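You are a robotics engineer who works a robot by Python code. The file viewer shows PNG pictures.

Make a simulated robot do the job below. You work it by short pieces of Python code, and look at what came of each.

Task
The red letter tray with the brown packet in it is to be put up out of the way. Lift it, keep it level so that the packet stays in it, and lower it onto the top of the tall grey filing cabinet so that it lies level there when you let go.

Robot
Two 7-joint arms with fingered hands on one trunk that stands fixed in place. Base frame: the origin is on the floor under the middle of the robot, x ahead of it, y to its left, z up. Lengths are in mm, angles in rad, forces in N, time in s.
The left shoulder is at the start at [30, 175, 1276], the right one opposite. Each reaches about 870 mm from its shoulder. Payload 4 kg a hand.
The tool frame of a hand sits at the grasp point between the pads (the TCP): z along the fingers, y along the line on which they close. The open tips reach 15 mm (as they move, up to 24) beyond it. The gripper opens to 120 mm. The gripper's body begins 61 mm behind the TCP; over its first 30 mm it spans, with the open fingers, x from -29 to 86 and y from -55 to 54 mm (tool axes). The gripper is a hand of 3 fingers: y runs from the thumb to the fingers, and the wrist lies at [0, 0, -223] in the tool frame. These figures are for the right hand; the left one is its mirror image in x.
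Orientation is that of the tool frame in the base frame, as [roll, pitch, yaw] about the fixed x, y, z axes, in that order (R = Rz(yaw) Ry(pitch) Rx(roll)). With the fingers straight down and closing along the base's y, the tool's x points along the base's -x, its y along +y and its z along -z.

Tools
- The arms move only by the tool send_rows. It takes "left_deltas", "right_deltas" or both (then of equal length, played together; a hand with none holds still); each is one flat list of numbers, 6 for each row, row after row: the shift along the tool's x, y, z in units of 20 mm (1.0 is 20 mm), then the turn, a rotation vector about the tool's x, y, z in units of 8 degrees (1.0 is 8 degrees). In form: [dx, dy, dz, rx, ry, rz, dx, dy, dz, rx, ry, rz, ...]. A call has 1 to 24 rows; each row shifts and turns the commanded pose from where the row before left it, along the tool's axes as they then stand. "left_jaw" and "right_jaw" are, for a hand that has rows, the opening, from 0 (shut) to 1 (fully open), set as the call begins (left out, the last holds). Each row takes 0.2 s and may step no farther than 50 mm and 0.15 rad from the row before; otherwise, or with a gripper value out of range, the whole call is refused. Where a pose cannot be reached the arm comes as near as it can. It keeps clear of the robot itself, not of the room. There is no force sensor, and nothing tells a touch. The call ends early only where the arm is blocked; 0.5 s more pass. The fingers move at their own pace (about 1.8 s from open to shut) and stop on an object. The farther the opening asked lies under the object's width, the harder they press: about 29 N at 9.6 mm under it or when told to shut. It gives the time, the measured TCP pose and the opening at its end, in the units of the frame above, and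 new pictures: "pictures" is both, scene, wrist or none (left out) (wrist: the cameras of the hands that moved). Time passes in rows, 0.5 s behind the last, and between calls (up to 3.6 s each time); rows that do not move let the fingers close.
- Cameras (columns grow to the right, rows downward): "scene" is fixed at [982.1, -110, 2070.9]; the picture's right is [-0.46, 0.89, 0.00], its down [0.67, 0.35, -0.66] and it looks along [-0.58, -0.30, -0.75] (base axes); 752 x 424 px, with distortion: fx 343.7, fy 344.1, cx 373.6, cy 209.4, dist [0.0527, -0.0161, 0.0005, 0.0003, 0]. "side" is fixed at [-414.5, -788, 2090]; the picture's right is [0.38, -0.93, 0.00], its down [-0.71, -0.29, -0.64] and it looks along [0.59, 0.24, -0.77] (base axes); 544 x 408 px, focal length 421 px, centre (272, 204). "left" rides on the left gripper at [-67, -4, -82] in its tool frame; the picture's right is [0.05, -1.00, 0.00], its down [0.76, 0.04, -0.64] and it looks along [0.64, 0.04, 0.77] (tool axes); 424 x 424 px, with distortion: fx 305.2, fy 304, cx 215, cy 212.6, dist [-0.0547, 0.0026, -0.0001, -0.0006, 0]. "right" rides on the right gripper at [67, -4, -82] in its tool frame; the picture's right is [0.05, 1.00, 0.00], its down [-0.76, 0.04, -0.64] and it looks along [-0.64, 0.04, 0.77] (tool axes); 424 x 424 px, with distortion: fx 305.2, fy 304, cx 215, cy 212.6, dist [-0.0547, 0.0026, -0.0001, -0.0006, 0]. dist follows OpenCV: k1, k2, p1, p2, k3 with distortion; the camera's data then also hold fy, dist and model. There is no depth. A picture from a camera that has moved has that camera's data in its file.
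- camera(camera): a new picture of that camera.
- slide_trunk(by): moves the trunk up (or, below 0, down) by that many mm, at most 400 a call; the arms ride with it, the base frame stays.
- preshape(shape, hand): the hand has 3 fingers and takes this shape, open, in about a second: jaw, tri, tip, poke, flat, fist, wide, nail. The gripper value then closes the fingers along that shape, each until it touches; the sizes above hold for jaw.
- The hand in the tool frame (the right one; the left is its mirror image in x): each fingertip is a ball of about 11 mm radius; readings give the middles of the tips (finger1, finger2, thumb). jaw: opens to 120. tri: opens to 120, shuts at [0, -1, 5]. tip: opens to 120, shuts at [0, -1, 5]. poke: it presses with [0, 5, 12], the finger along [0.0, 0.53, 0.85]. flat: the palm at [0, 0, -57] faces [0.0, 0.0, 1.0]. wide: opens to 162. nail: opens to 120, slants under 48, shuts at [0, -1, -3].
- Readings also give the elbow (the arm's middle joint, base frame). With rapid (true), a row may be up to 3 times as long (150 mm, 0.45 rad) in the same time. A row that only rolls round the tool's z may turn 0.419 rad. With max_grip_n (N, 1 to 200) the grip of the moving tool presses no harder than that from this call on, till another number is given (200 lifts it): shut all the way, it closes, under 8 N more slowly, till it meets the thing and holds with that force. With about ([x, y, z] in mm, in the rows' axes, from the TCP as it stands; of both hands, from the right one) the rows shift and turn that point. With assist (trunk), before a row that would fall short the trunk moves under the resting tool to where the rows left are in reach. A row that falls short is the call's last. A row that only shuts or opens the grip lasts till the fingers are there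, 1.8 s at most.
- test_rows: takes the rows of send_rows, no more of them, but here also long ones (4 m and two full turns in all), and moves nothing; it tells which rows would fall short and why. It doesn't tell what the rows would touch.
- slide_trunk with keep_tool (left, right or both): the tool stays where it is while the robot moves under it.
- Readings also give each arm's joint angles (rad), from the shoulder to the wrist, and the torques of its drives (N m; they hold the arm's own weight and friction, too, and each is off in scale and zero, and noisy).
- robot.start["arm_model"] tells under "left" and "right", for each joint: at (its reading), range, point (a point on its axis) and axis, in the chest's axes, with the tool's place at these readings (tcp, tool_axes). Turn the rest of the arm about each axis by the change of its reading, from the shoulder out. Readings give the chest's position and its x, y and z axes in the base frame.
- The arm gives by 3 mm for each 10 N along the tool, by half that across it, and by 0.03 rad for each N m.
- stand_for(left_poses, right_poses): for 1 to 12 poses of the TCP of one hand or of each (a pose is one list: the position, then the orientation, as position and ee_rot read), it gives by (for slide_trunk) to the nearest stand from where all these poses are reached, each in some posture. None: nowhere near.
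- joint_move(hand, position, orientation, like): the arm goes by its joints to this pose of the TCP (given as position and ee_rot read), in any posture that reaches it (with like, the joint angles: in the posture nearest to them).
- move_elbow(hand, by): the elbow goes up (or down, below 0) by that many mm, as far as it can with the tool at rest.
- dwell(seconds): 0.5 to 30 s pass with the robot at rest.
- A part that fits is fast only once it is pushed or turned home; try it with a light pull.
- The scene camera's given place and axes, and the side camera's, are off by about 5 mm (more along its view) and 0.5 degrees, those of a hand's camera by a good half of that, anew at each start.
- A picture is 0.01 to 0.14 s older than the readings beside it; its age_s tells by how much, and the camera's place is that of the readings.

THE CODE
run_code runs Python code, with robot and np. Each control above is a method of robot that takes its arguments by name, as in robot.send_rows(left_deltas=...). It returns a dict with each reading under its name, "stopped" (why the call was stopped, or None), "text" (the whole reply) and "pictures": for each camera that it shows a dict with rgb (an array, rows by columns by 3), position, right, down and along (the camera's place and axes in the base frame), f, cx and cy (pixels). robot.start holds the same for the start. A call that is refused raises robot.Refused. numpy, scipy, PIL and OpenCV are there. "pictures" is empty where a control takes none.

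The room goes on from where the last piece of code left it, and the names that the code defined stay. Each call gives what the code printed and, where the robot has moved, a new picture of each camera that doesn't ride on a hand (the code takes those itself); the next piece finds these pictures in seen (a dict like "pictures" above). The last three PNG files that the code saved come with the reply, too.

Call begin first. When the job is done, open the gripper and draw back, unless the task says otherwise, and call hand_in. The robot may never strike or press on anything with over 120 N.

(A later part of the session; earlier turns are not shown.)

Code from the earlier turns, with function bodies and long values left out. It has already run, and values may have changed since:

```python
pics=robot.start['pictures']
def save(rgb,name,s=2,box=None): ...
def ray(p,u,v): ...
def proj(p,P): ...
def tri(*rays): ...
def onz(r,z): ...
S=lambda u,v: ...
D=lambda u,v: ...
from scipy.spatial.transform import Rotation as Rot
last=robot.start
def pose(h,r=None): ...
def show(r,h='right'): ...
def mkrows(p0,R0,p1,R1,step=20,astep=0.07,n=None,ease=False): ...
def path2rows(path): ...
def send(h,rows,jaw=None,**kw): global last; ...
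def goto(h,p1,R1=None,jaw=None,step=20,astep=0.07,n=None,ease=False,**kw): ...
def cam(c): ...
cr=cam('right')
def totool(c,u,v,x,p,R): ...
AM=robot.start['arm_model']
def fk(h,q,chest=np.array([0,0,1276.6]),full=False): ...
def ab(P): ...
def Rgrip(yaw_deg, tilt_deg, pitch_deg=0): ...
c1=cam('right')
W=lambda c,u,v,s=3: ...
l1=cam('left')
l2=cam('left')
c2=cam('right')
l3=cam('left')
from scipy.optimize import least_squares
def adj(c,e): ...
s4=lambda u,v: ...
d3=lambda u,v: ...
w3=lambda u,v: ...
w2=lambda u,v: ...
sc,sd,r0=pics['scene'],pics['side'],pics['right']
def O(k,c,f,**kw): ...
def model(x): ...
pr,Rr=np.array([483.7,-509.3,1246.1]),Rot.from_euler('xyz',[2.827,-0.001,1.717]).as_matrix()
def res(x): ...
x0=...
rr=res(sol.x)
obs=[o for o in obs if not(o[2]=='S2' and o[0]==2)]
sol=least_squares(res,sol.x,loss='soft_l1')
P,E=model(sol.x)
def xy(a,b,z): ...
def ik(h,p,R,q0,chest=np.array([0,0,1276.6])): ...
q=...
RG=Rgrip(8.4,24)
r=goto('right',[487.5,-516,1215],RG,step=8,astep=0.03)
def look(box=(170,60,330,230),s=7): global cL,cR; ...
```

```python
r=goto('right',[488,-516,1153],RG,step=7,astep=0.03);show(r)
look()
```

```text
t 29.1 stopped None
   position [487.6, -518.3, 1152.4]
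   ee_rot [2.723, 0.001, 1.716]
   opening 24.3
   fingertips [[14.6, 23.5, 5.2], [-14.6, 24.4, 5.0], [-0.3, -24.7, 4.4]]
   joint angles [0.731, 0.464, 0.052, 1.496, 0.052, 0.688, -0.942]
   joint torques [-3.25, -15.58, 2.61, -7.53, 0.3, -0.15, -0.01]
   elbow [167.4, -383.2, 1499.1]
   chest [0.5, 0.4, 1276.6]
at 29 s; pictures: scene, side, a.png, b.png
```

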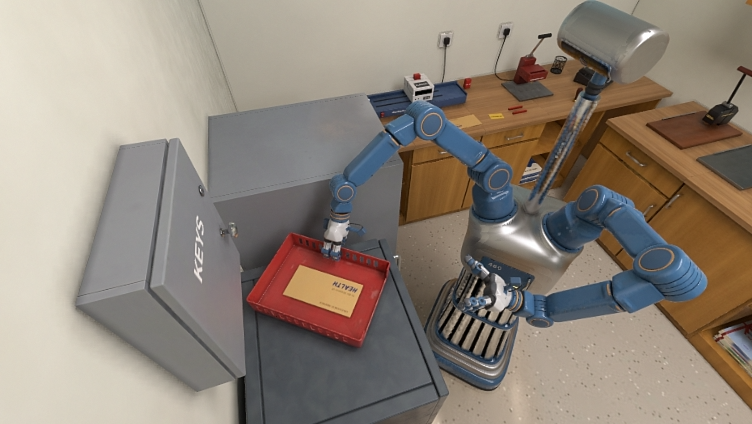

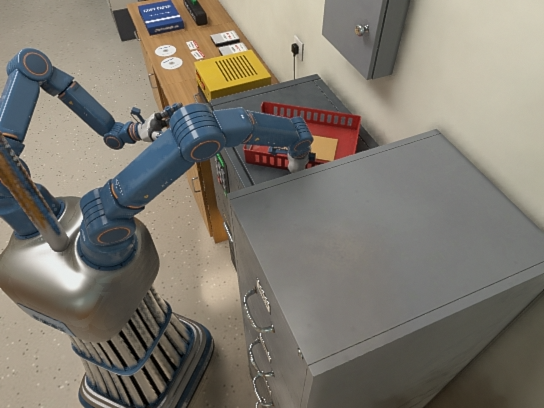

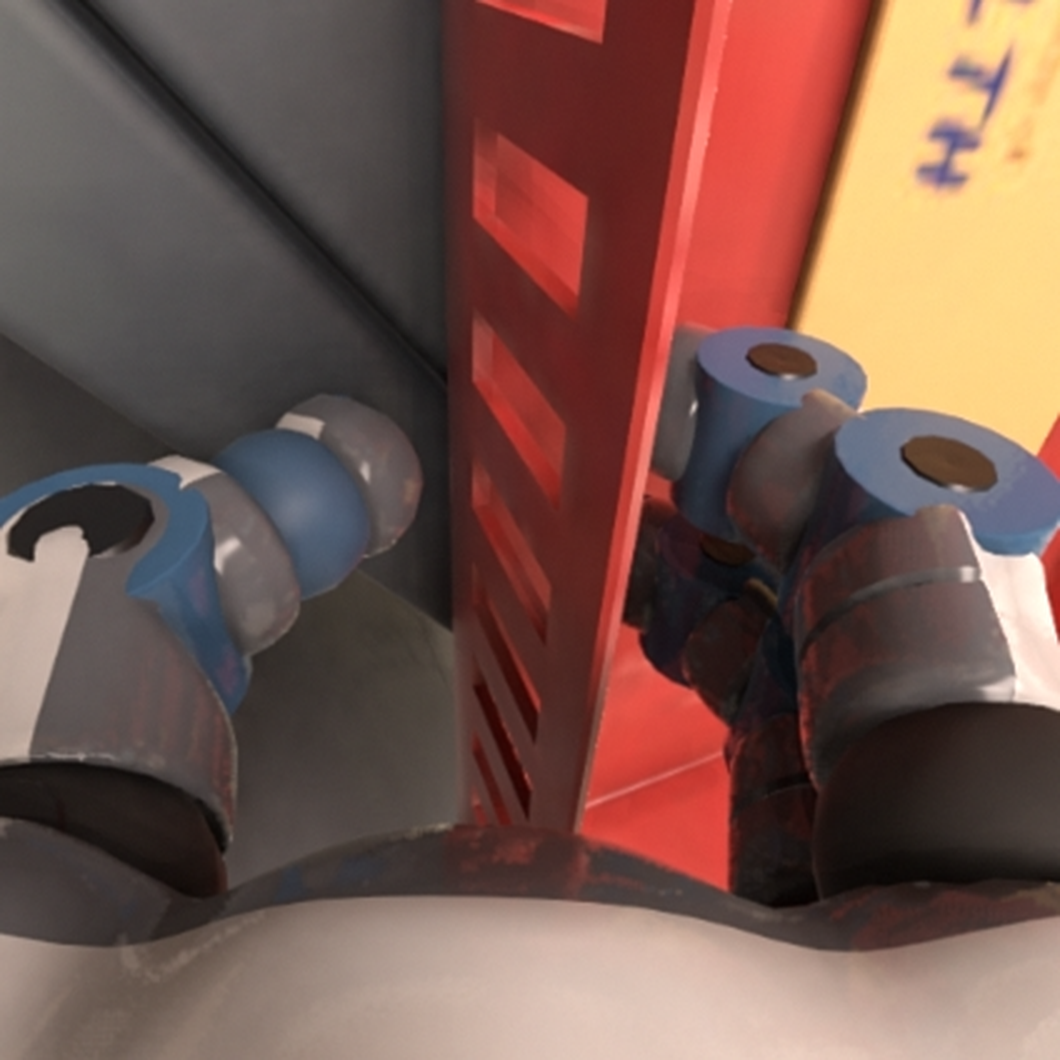

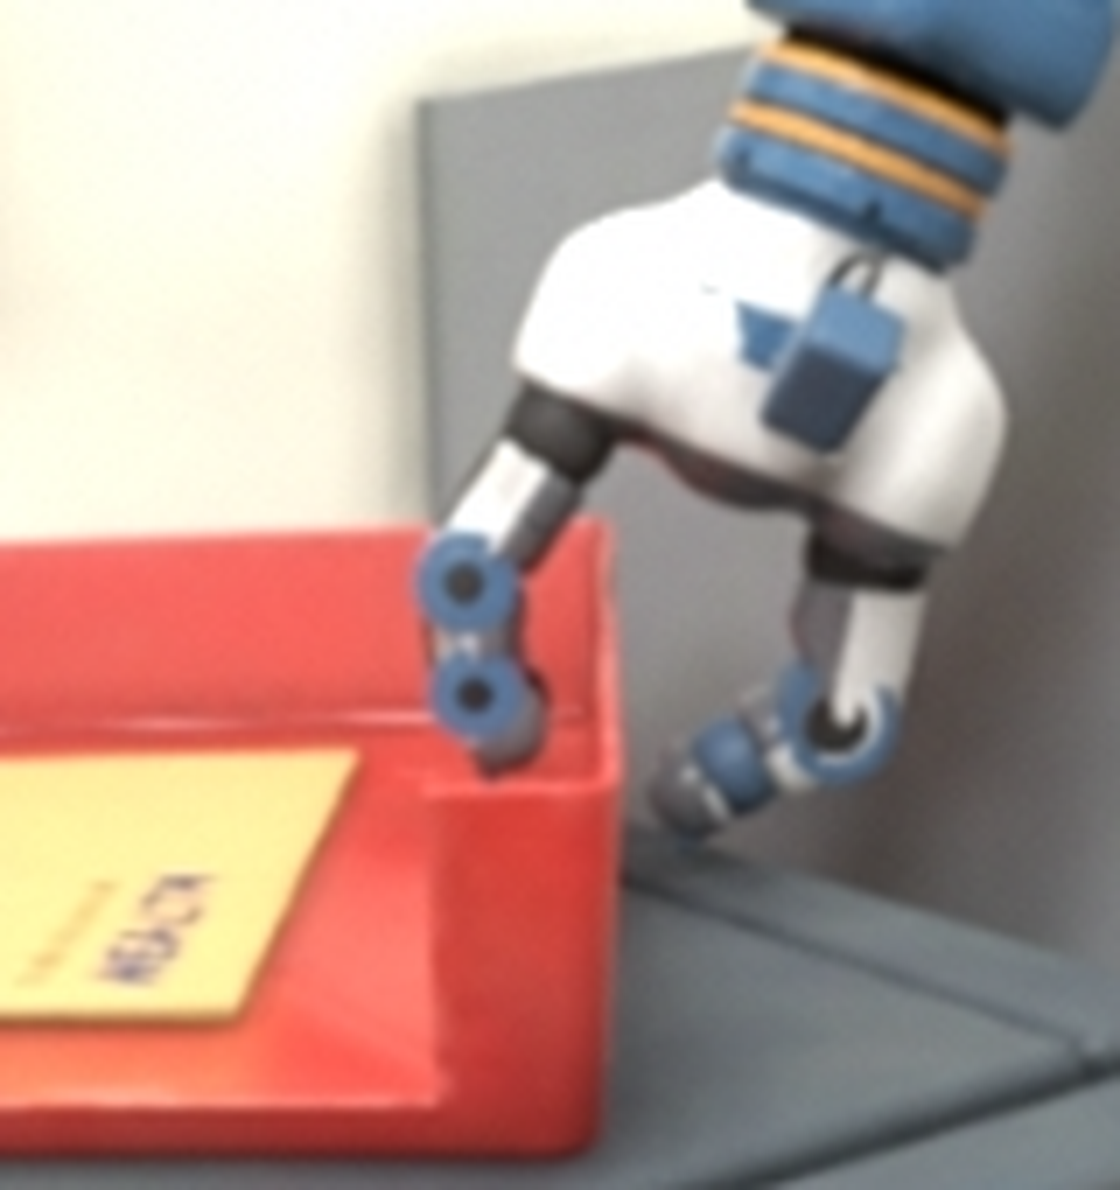

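```python
tq0=np.array(last['right_joint torques'])
r=goto('right',[486.1,-518.3,1152.4],RG,n=1,jaw=0.09);show(r)
r=send('right',[[0]*6]*5,jaw=0.0);show(r)
look()
```

```text
t 29.8 stopped None
   position [485.6, -518.3, 1152.6]
   ee_rot [2.723, 0.001, 1.716]
   opening 15.6
   fingertips [[15.2, 18.9, 4.7], [-15.3, 18.7, 5.6], [0.3, -18.6, 3.1]]
   joint angles [0.735, 0.461, 0.052, 1.499, 0.052, 0.686, -0.946]
   joint torques [-3.06, -14.74, 3.09, -7.99, 0.45, -0.11, -0.07]
   elbow [166.5, -380.5, 1501.2]
   chest [0.5, 0.4, 1276.6]
t 31.3 stopped None
   position [486.9, -519.2, 1153.0]
   ee_rot [2.725, 0.001, 1.716]
   opening 0.0
   fingertips [[14.7, 8.3, 7.0], [-15.9, 9.0, 7.2], [0.1, -8.5, 2.5]]
   joint angles [0.733, 0.463, 0.051, 1.499, 0.051, 0.688, -0.942]
   joint torques [-3.41, -16.64, 3.24, -8.54, 0.48, -0.3, -0.01]
   elbow [162.0, -382.7, 1499.7]
   chest [0.7, 0.3, 1276.6]
at 31 s; pictures: scene, side, a.png, b.png
```

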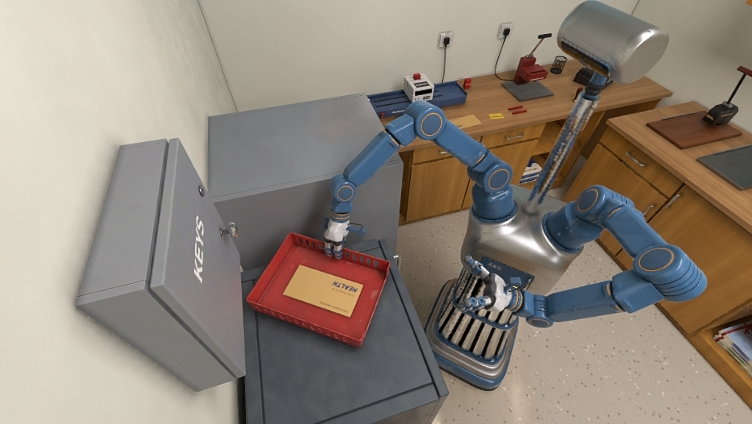

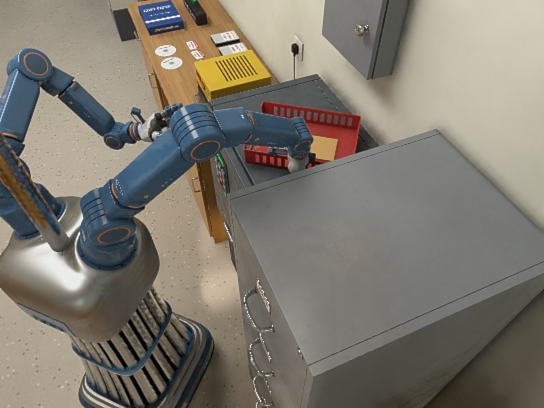

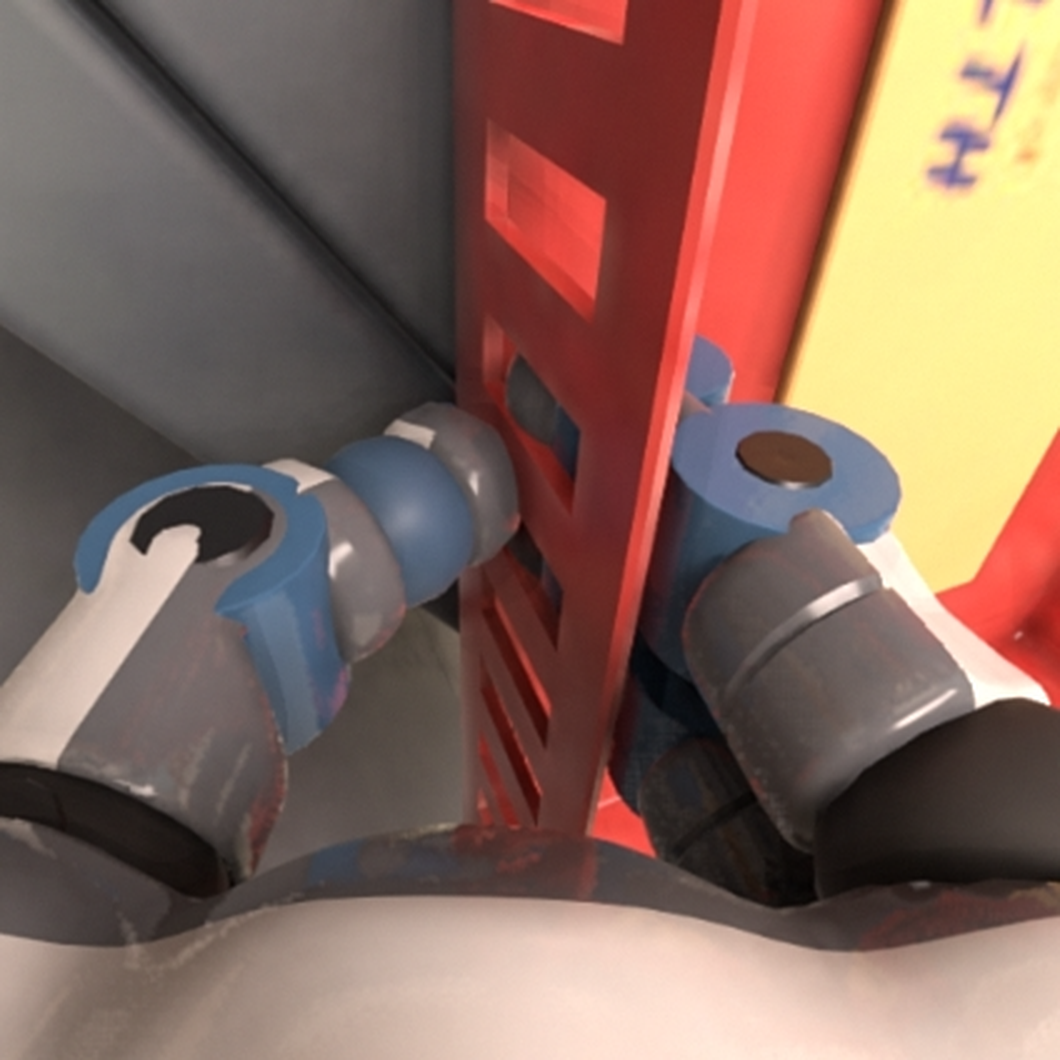

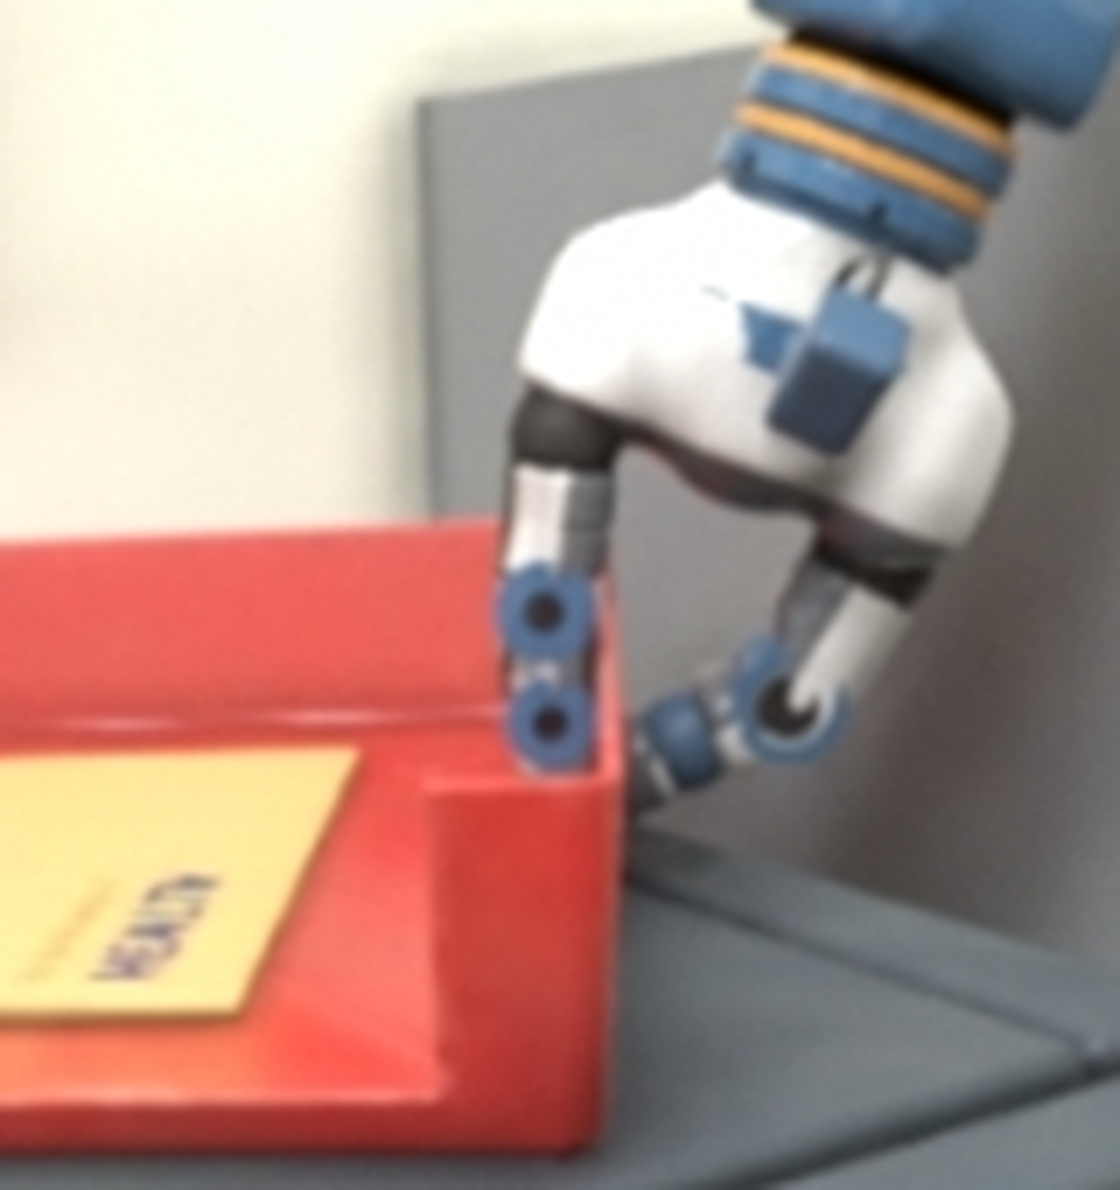

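```python
def shift(h,d,n,rot=None,ease=False,**kw):
    p,R=pose(h);R1=R if rot is None else Rot.from_rotvec(rot).as_matrix()@R
    return send(h,mkrows(p,R,p+np.array(d,float),R1,n=n,ease=ease),**kw)
pg,Rg=pose('right');cRg,cLg=cR,cL
r=shift('right',[0,0,15],8);show(r)
look((30,70,310,260),4.5)
```

```text
t 33.2 stopped None
   position [485.5, -517.6, 1166.6]
   ee_rot [2.73, -0.005, 1.718]
   opening 0.0
   fingertips [[14.8, 9.6, 6.9], [-14.6, 9.7, 7.3], [0.1, -8.5, 2.5]]
   joint angles [0.719, 0.443, 0.047, 1.482, 0.045, 0.73, -0.925]
   joint torques [-3.95, -17.1, 3.56, -10.18, 0.8, -0.5, 0.02]
   elbow [166.9, -379.4, 1504.6]
   chest [0.8, 0.2, 1276.5]
at 33 s; pictures: scene, side, a.png, b.png
```

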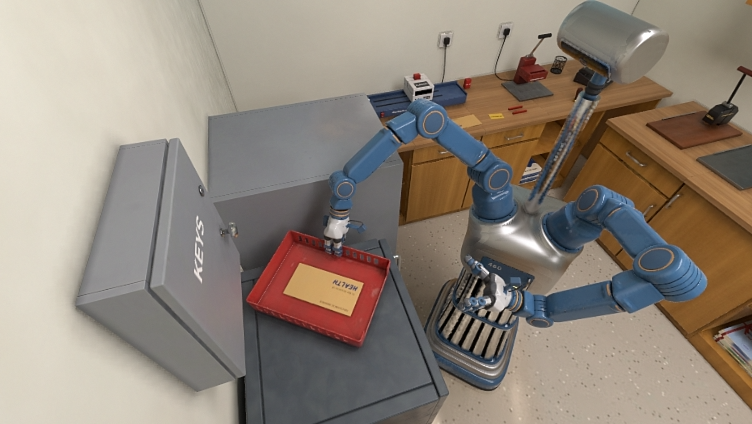

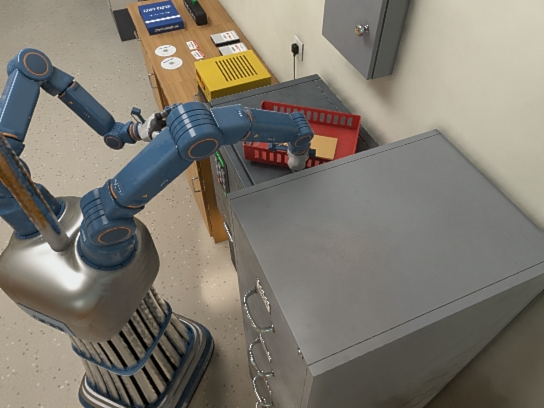

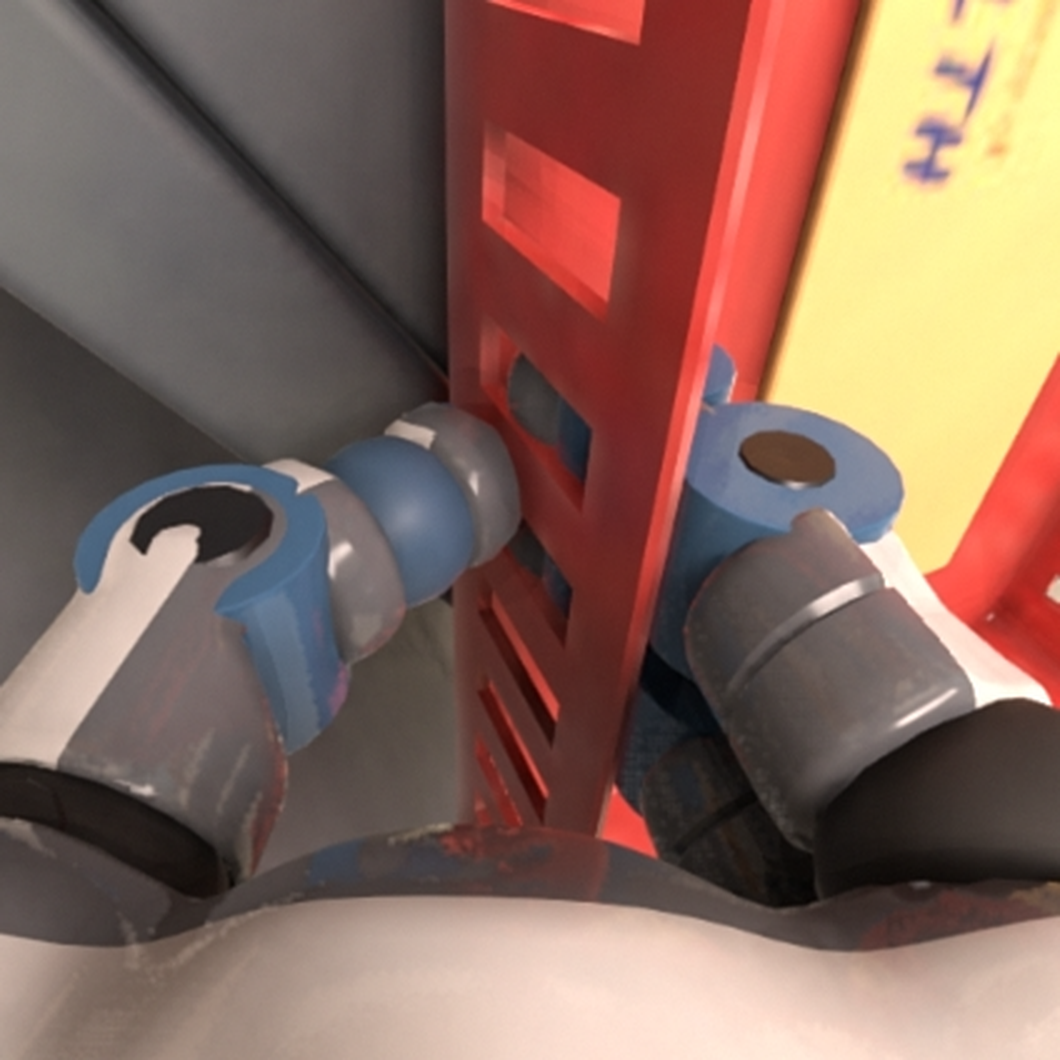

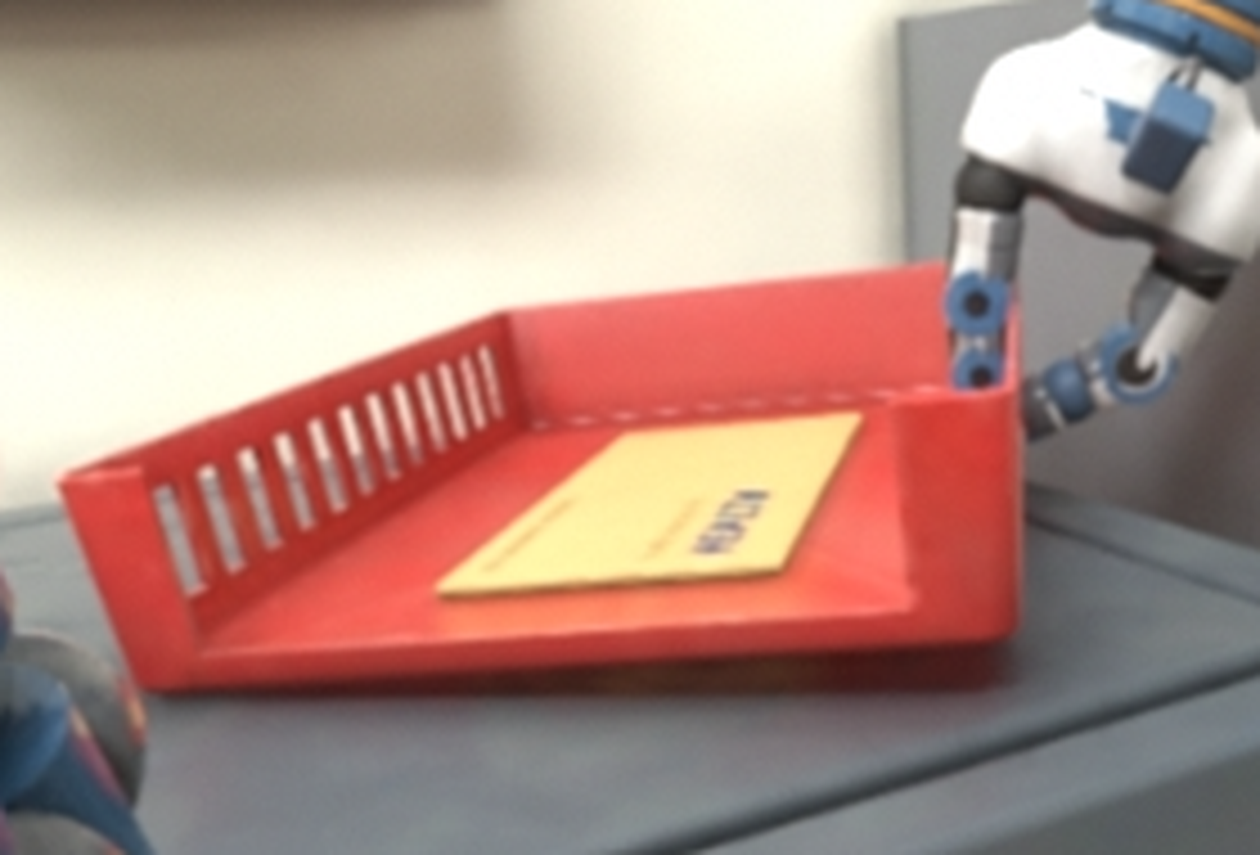

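```python
yw=np.radians(8.4);nn=np.array([np.cos(yw),np.sin(yw),0]);tt=np.array([nn[1],-nn[0],0])
r=shift('right',[0,0,0],8,rot=tt*np.radians(4));show(r)
look((30,70,310,260),4.5)
```

```text
t 35.4 stopped None
   position [487.2, -518.8, 1167.2]
   ee_rot [2.658, -0.005, 1.716]
   opening 0.0
   fingertips [[14.8, 9.6, 6.9], [-14.6, 9.7, 7.3], [-0.3, -8.9, 3.7]]
   joint angles [0.789, 0.424, 0.103, 1.532, 0.129, 0.66, -1.019]
   joint torques [-3.42, -17.54, 4.12, -9.32, 1.03, -0.59, -0.04]
   elbow [149.7, -385.7, 1508.3]
   chest [0.8, 0.3, 1275.6]
at 35 s; pictures: scene, side, a.png, b.png
```

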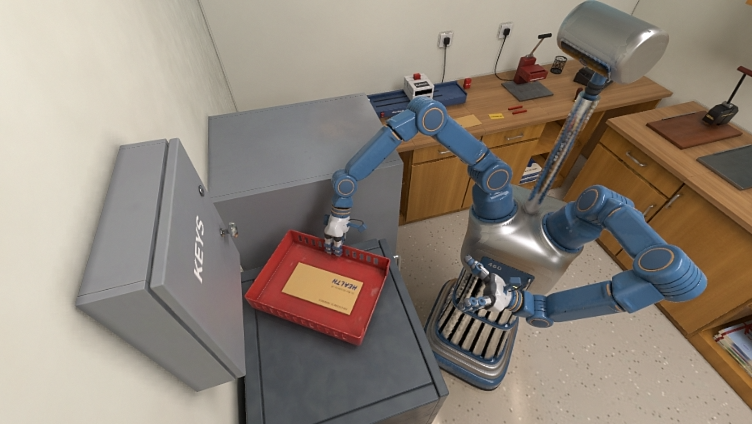

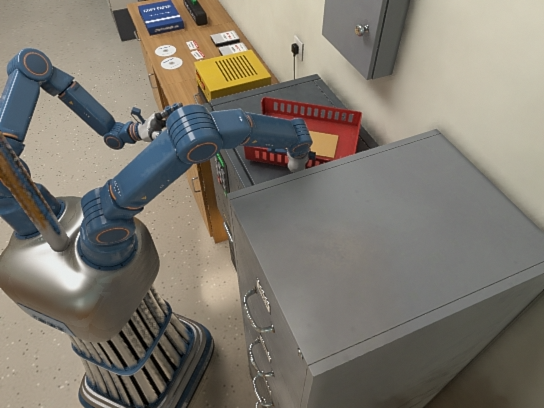

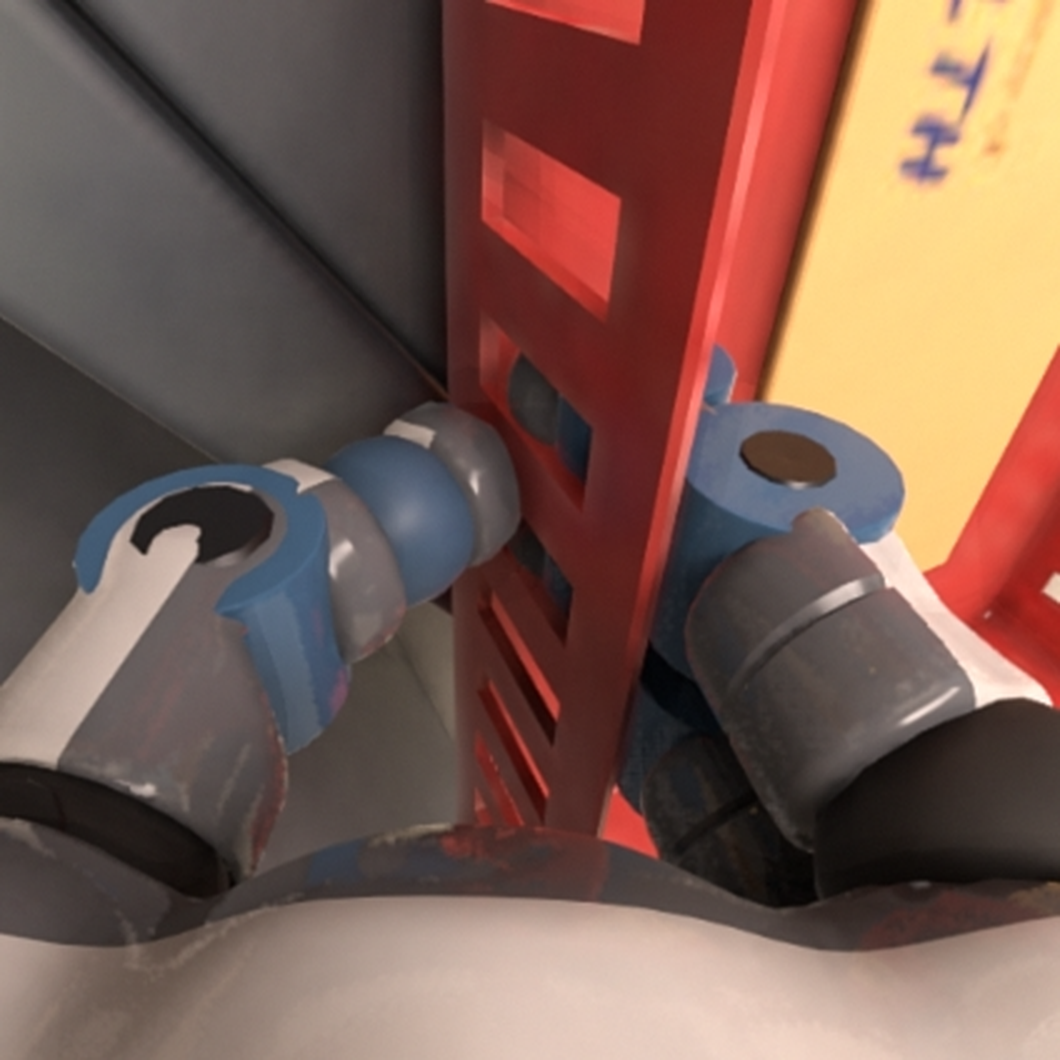

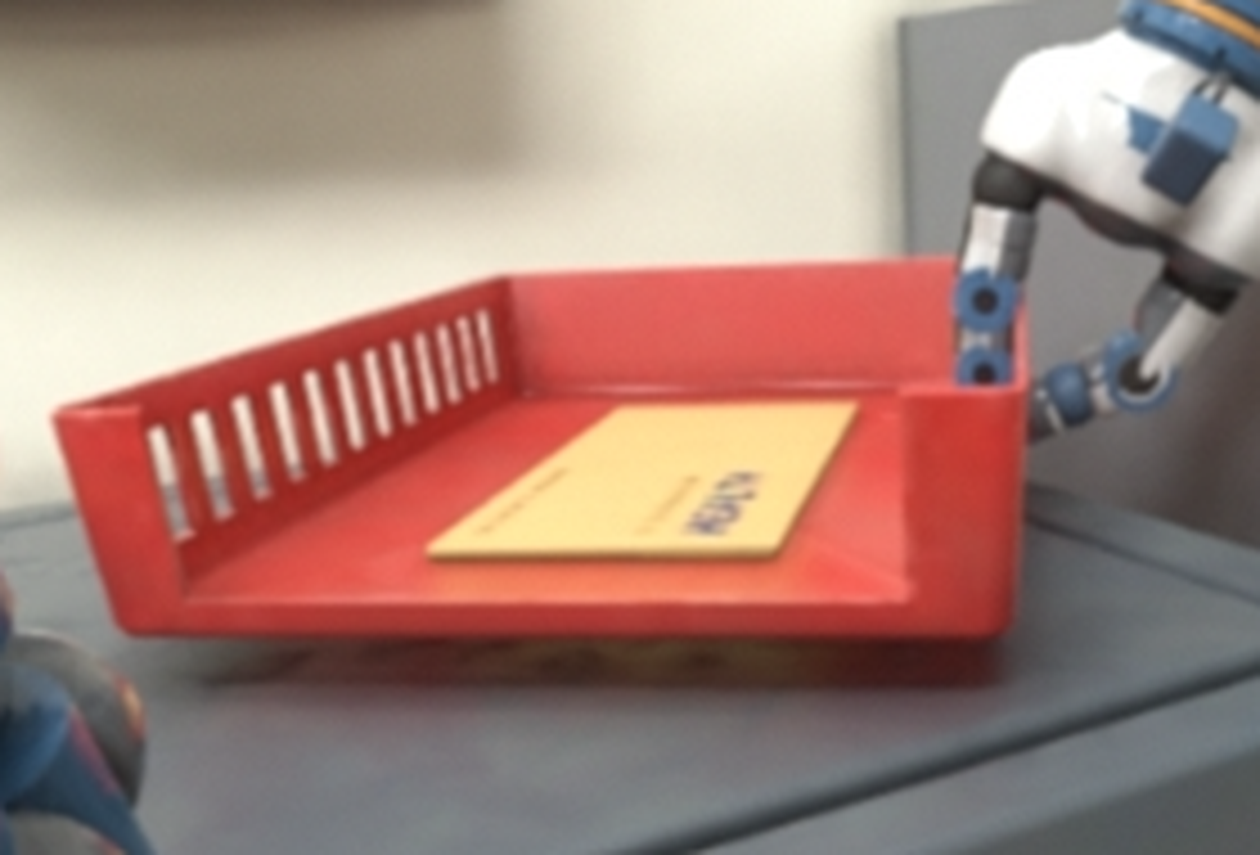

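```python
cx,cy,yaw0,Wd,L,zr,zb=sol.x[:7];Ht=zr-zb
# tray frame: origin bottom centre, X=n (inward), Y=to the front, Z up
TP=dict(BN=[-Wd/2,-L/2,Ht],BF=[Wd/2,-L/2,Ht],FN=[-Wd/2,L/2,Ht],FF=[Wd/2,L/2,Ht],FNb=[-Wd/2+3.8,L/2-3.8,0],FFb=[Wd/2-3.8,L/2-3.8,0],BNb=[-Wd/2+3.8,-L/2+3.8,0],BFb=[Wd/2-3.8,-L/2+3.8,0])
Rt0=Rot.from_euler('z',yaw0).as_matrix();pt0=np.array([cx,cy,zb])
for k in ['P1','P2','P3','P4']:TP[k]=Rt0.T@(P[k]-pt0)
TP={k:np.array(v,float) for k,v in TP.items()}
def fit_tray(ob,x0):
    def f(x):
        R=Rot.from_euler('xyz',x[3:],degrees=True).as_matrix()
        return np.concatenate([proj(c,x[:3]+R@TP[n])[0]-uv for c,n,uv in ob])
    s=least_squares(f,x0,loss='soft_l1');print('tray',s.x.round(2),'rms',np.sqrt((s.fun**2).mean()).round(2));return s.x
cl=adj(cL,E[3]);g=lambda u,v:np.array([30+u/4.5-.5,70+v/4.5-.5])
ob=[(cl,n,g(*uv)) for n,uv in dict(FF=(52,411),FN=(1029,388),BF=(503,277),FNb=(1011,635),P1=(425,550),P2=(616,408),P3=(777,551),P4=(858,403)).items()]
xt=fit_tray(ob,np.r_[cx,cy,zb+15,0,0,8.4])
ph,Rh=pose('right');Rt=Rot.from_euler('xyz',xt[3:],degrees=True).as_matrix()
T_p=Rh.T@(xt[:3]-ph);T_R=Rh.T@Rt
print(T_p,ph-xt[:3])
def hand_for(c,yawdeg):
    Rt=Rot.from_euler('z',yawdeg,degrees=True).as_matrix();R=Rt@T_R.T
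    return np.array(c)-R@T_p,R
print(ab(xt[:3]))
way=[(xt[:3],8.4),(xy(85,755,1175),8.4),(xy(75,660,1260),6),(xy(60,640,1375),0),(xy(-180,660,1380),-22),(xy(-421,690,1375),-45),(xy(-421,690,1320),-45)]
q=np.array(last['right_joint angles'])
for c,yd in way:
    p,R=hand_for(c,yd);q,e=ik('right',p,R,q);pts=fk('right',q,full=True)[2]
    Rt=Rot.from_euler('z',yd,degrees=True).as_matrix()
    print(ab(c),yd,'tcp',p.round(),q.round(2),round(e,1),'elb',ab(pts[3]),'wr',ab(pts[5]));print('    ',{k:ab(c+Rt@TP[k]).tolist() for k in ['BN','BF','FN','FF']})
```

```text
tray [ 607.79 -487.68 1139.42    0.35   -0.31    8.35] rms 0.41
[13.201 96.678 82.224] [-120.59   -31.116   27.777]
[  85.  775. 1139.]
[  85.  775. 1139.] 8.4 tcp [ 487. -519. 1168.] [ 0.78  0.43  0.09  1.52  0.12  0.66 -1.01] 0.0 elb [-163.  381. 1506.] wr [-104.  650. 1366.]
     {'BN': [-116.0, 836.0, 1203.0], 'BF': [84.0, 984.0, 1203.0], 'FN': [85.0, 565.0, 1203.0], 'FF': [286.0, 713.0, 1203.0]}
[  85.  755. 1175.] 8.4 tcp [ 474. -505. 1204.] [ 0.76  0.33  0.09  1.58  0.11  0.7  -0.97] 0.0 elb [-165.  356. 1529.] wr [-104.  630. 1401.]
     {'BN': [-116.0, 816.0, 1238.0], 'BF': [85.0, 965.0, 1238.0], 'FN': [85.0, 545.0, 1238.0], 'FF': [286.0, 694.0, 1238.0]}
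[  75.  660. 1260.] 6 tcp [ 398. -440. 1289.] [ 0.74 -0.05  0.12  1.88  0.08  0.76 -0.85] 0.0 elb [-178.  244. 1588.] wr [-109.  528. 1486.]
     {'BN': [-128.0, 713.0, 1323.0], 'BF': [66.0, 870.0, 1323.0], 'FN': [84.0, 450.0, 1323.0], 'FF': [278.0, 607.0, 1323.0]}
[  60.  640. 1375.] 0 tcp [ 371. -423. 1404.] [ 0.75 -0.22  0.21  1.72  0.01  1.06 -0.61] 0.0 elb [-179.  188. 1600.] wr [-109.  489. 1601.]
     {'BN': [-148.0, 671.0, 1438.0], 'BF': [29.0, 848.0, 1438.0], 'FN': [91.0, 432.0, 1438.0], 'FF': [268.0, 609.0, 1438.0]}
[-180.  660. 1380.] -22 tcp [ 220. -560. 1409.] [ 0.9  -0.3  -0.17  1.65  0.12  1.12 -0.79] 0.0 elb [-183.  163. 1601.] wr [-280.  457. 1606.]
     {'BN': [-384.0, 611.0, 1443.0], 'BF': [-287.0, 841.0, 1443.0], 'FN': [-73.0, 479.0, 1443.0], 'FF': [24.0, 709.0, 1443.0]}
[-421.  690. 1375.] -45 tcp [  93. -707. 1404.] [ 1.18  0.01 -0.43  1.24  0.38  1.22 -0.89] 0.0 elb [-210.  252. 1575.] wr [-434.  464. 1601.]
     {'BN': [-590.0, 565.0, 1438.0], 'BF': [-590.0, 815.0, 1438.0], 'FN': [-252.0, 565.0, 1438.0], 'FF': [-252.0, 815.0, 1438.0]}
[-421.  690. 1320.] -45 tcp [  93. -707. 1349.] [ 1.18  0.01 -0.43  1.42  0.41  1.05 -0.96] 0.0 elb [-210.  253. 1575.] wr [-434.  464. 1546.]
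     {'BN': [-590.0, 565.0, 1383.0], 'BF': [-590.0, 815.0, 1383.0], 'FN': [-252.0, 565.0, 1383.0], 'FF': [-252.0, 815.0, 1383.0]}
at 35 s; pictures: none, as the robot has not moved
```

```python
from scipy.interpolate import PchipInterpolator
r=shift('left',[-10,70,90],8);print(r['left_position'])
def tray_now():
    p,R=pose('right');Rt=R@T_R;return p+R@T_p,Rot.from_matrix(Rt).as_euler('xyz',degrees=True)
def carry_rows(way,n=24):
    c0,e0=tray_now()
    Wp=np.array([np.r_[c0,e0]]+[np.r_[c,0,0,y] for c,y in way])
    d=np.r_[0,np.cumsum(np.linalg.norm(np.diff(Wp[:,:3],axis=0),axis=1)+1e-3)]
    f=PchipInterpolator(d/d[-1],Wp);s=(1-np.cos(np.linspace(0,np.pi,n+1)))/2
    path=[]
    for w in f(s):
        R=Rot.from_euler('xyz',w[3:],degrees=True).as_matrix()@T_R.T;path.append((w[:3]-R@T_p,R))
    return path2rows(path)
rows=carry_rows([(xy(86,757,1175),8.4),(xy(84,675,1260),7),(xy(78,650,1375),4)])
t=robot.test_rows(right_deltas=[x for r in rows for x in r]);print(t['text'])
if 'every row is in reach' in t['text']:
    r=send('right',rows);show(r);print(tray_now())
    look((0,0,424,424),2.5)
```

```text
[432.5, -40.1, 1317.5]
every row is in reach
right fingertips at the last pose, as now bent (base frame): [[402.0, -409.0, 1402.0], [404.0, -439.0, 1402.0], [384.0, -425.0, 1397.0]]
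t 42.6 stopped None
   position [391.9, -425.7, 1404.0]
   ee_rot [2.662, 0.004, 1.651]
   opening 0.0
   fingertips [[14.8, 9.6, 6.9], [-14.6, 9.7, 7.3], [-0.2, -8.7, 2.0]]
   joint angles [0.675, -0.154, 0.175, 1.642, 0.007, 1.087, -0.661]
   joint torques [-2.27, -10.05, 3.55, -11.57, 0.96, -0.9, 0.01]
   elbow [22.3, -275.1, 1598.6]
   chest [0.5, 0.3, 1275.6]
(array([ 514.165, -402.744, 1375.609]), array([-0.166, -0.078,  4.626]))
at 43 s; pictures: scene, side, a.png, b.png
```

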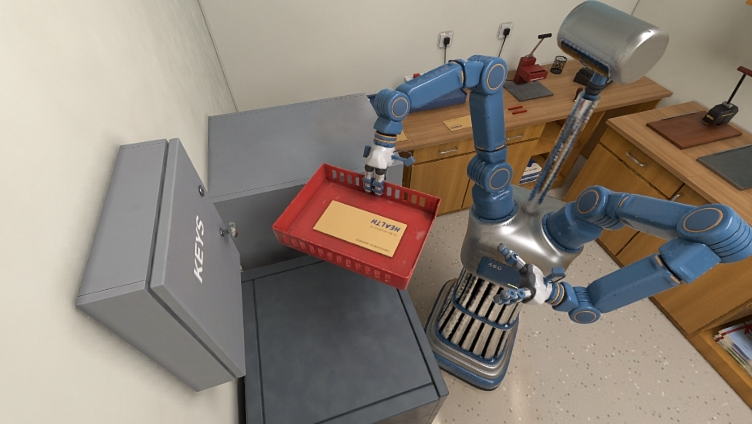

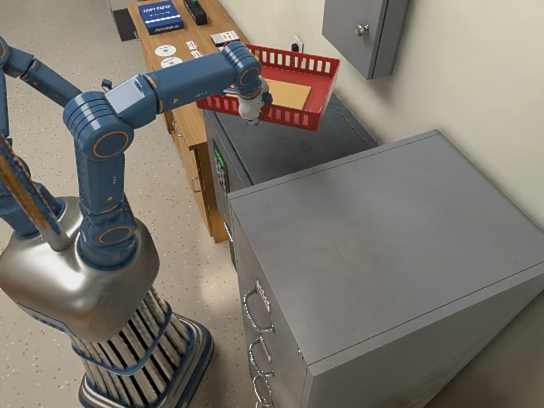

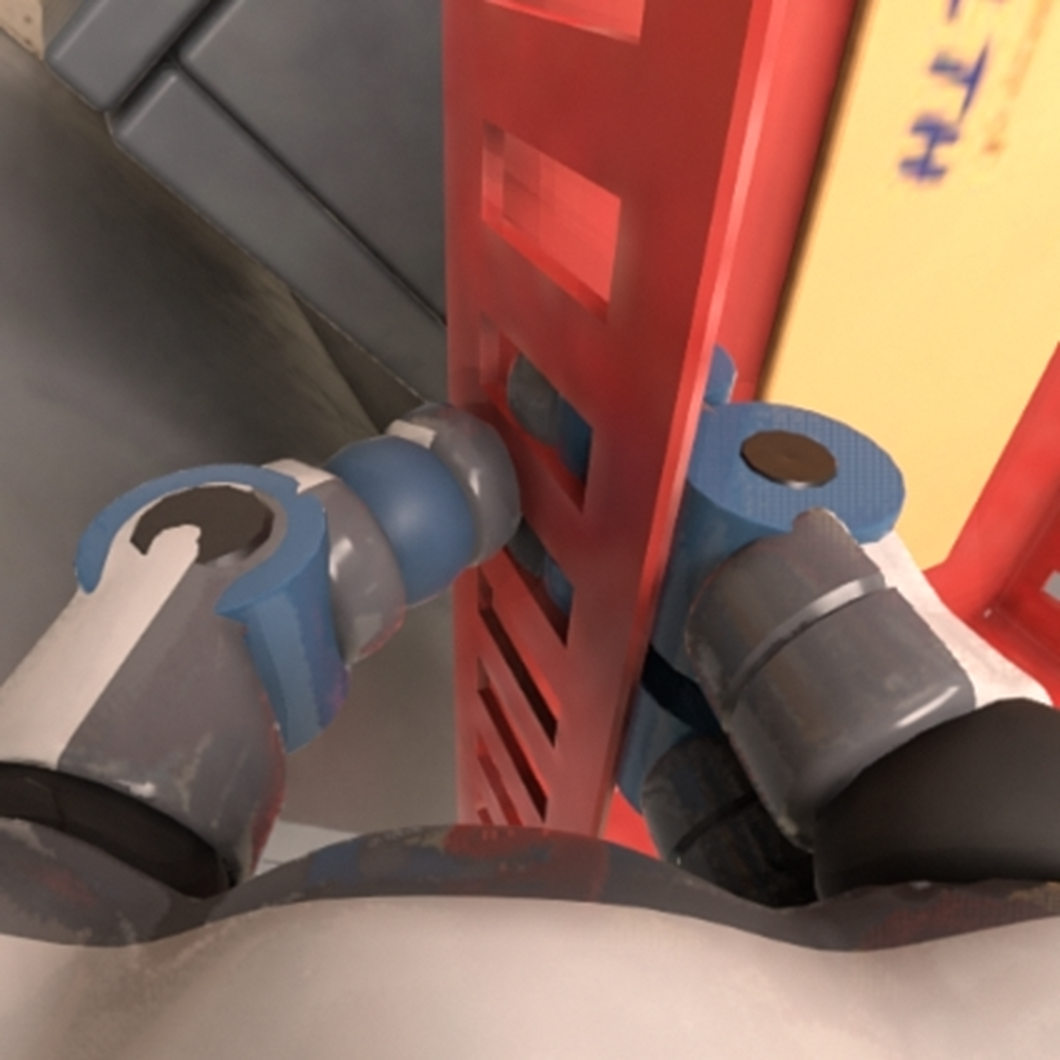

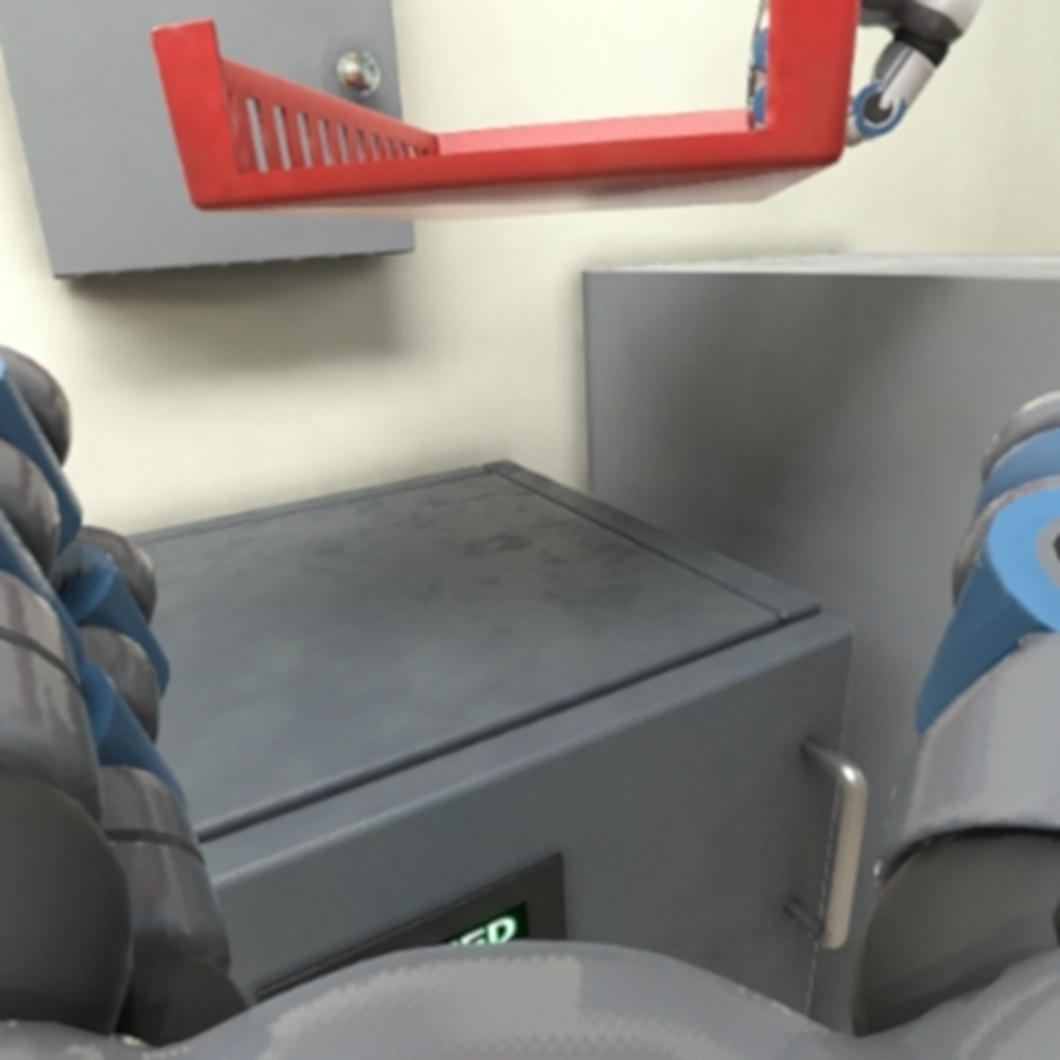

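```python
rows=carry_rows([(xy(-180,670,1378),-21),(xy(-423,710,1375),-45)],n=24)
t=robot.test_rows(right_deltas=[x for r in rows for x in r]);print(t['text'])
if 'every row is in reach' in t['text']:
    r=send('right',rows);show(r);print(tray_now())
    look((0,0,424,424),2.5)
```

```text
every row is in reach
right fingertips at the last pose, as now bent (base frame): [[123.0, -718.0, 1402.0], [101.0, -739.0, 1402.0], [99.0, -715.0, 1397.0]]
t 47.7 stopped None
   position [104.8, -721.3, 1403.6]
   ee_rot [2.664, 0.001, 0.78]
   opening 0.0
   fingertips [[14.9, 8.8, 6.6], [-14.6, 9.7, 7.3], [-0.2, -8.7, 2.0]]
   joint angles [1.059, 0.065, -0.553, 1.171, 0.405, 1.241, -0.871]
   joint torques [-0.58, -13.92, -0.05, -11.25, 1.39, -0.81, -0.03]
   elbow [41.6, -339.7, 1568.1]
   chest [0.1, -0.9, 1274.2]
(array([ 201.127, -799.944, 1375.001]), array([  0.006,   0.037, -45.279]))
at 48 s; pictures: scene, side, a.png, b.png
```

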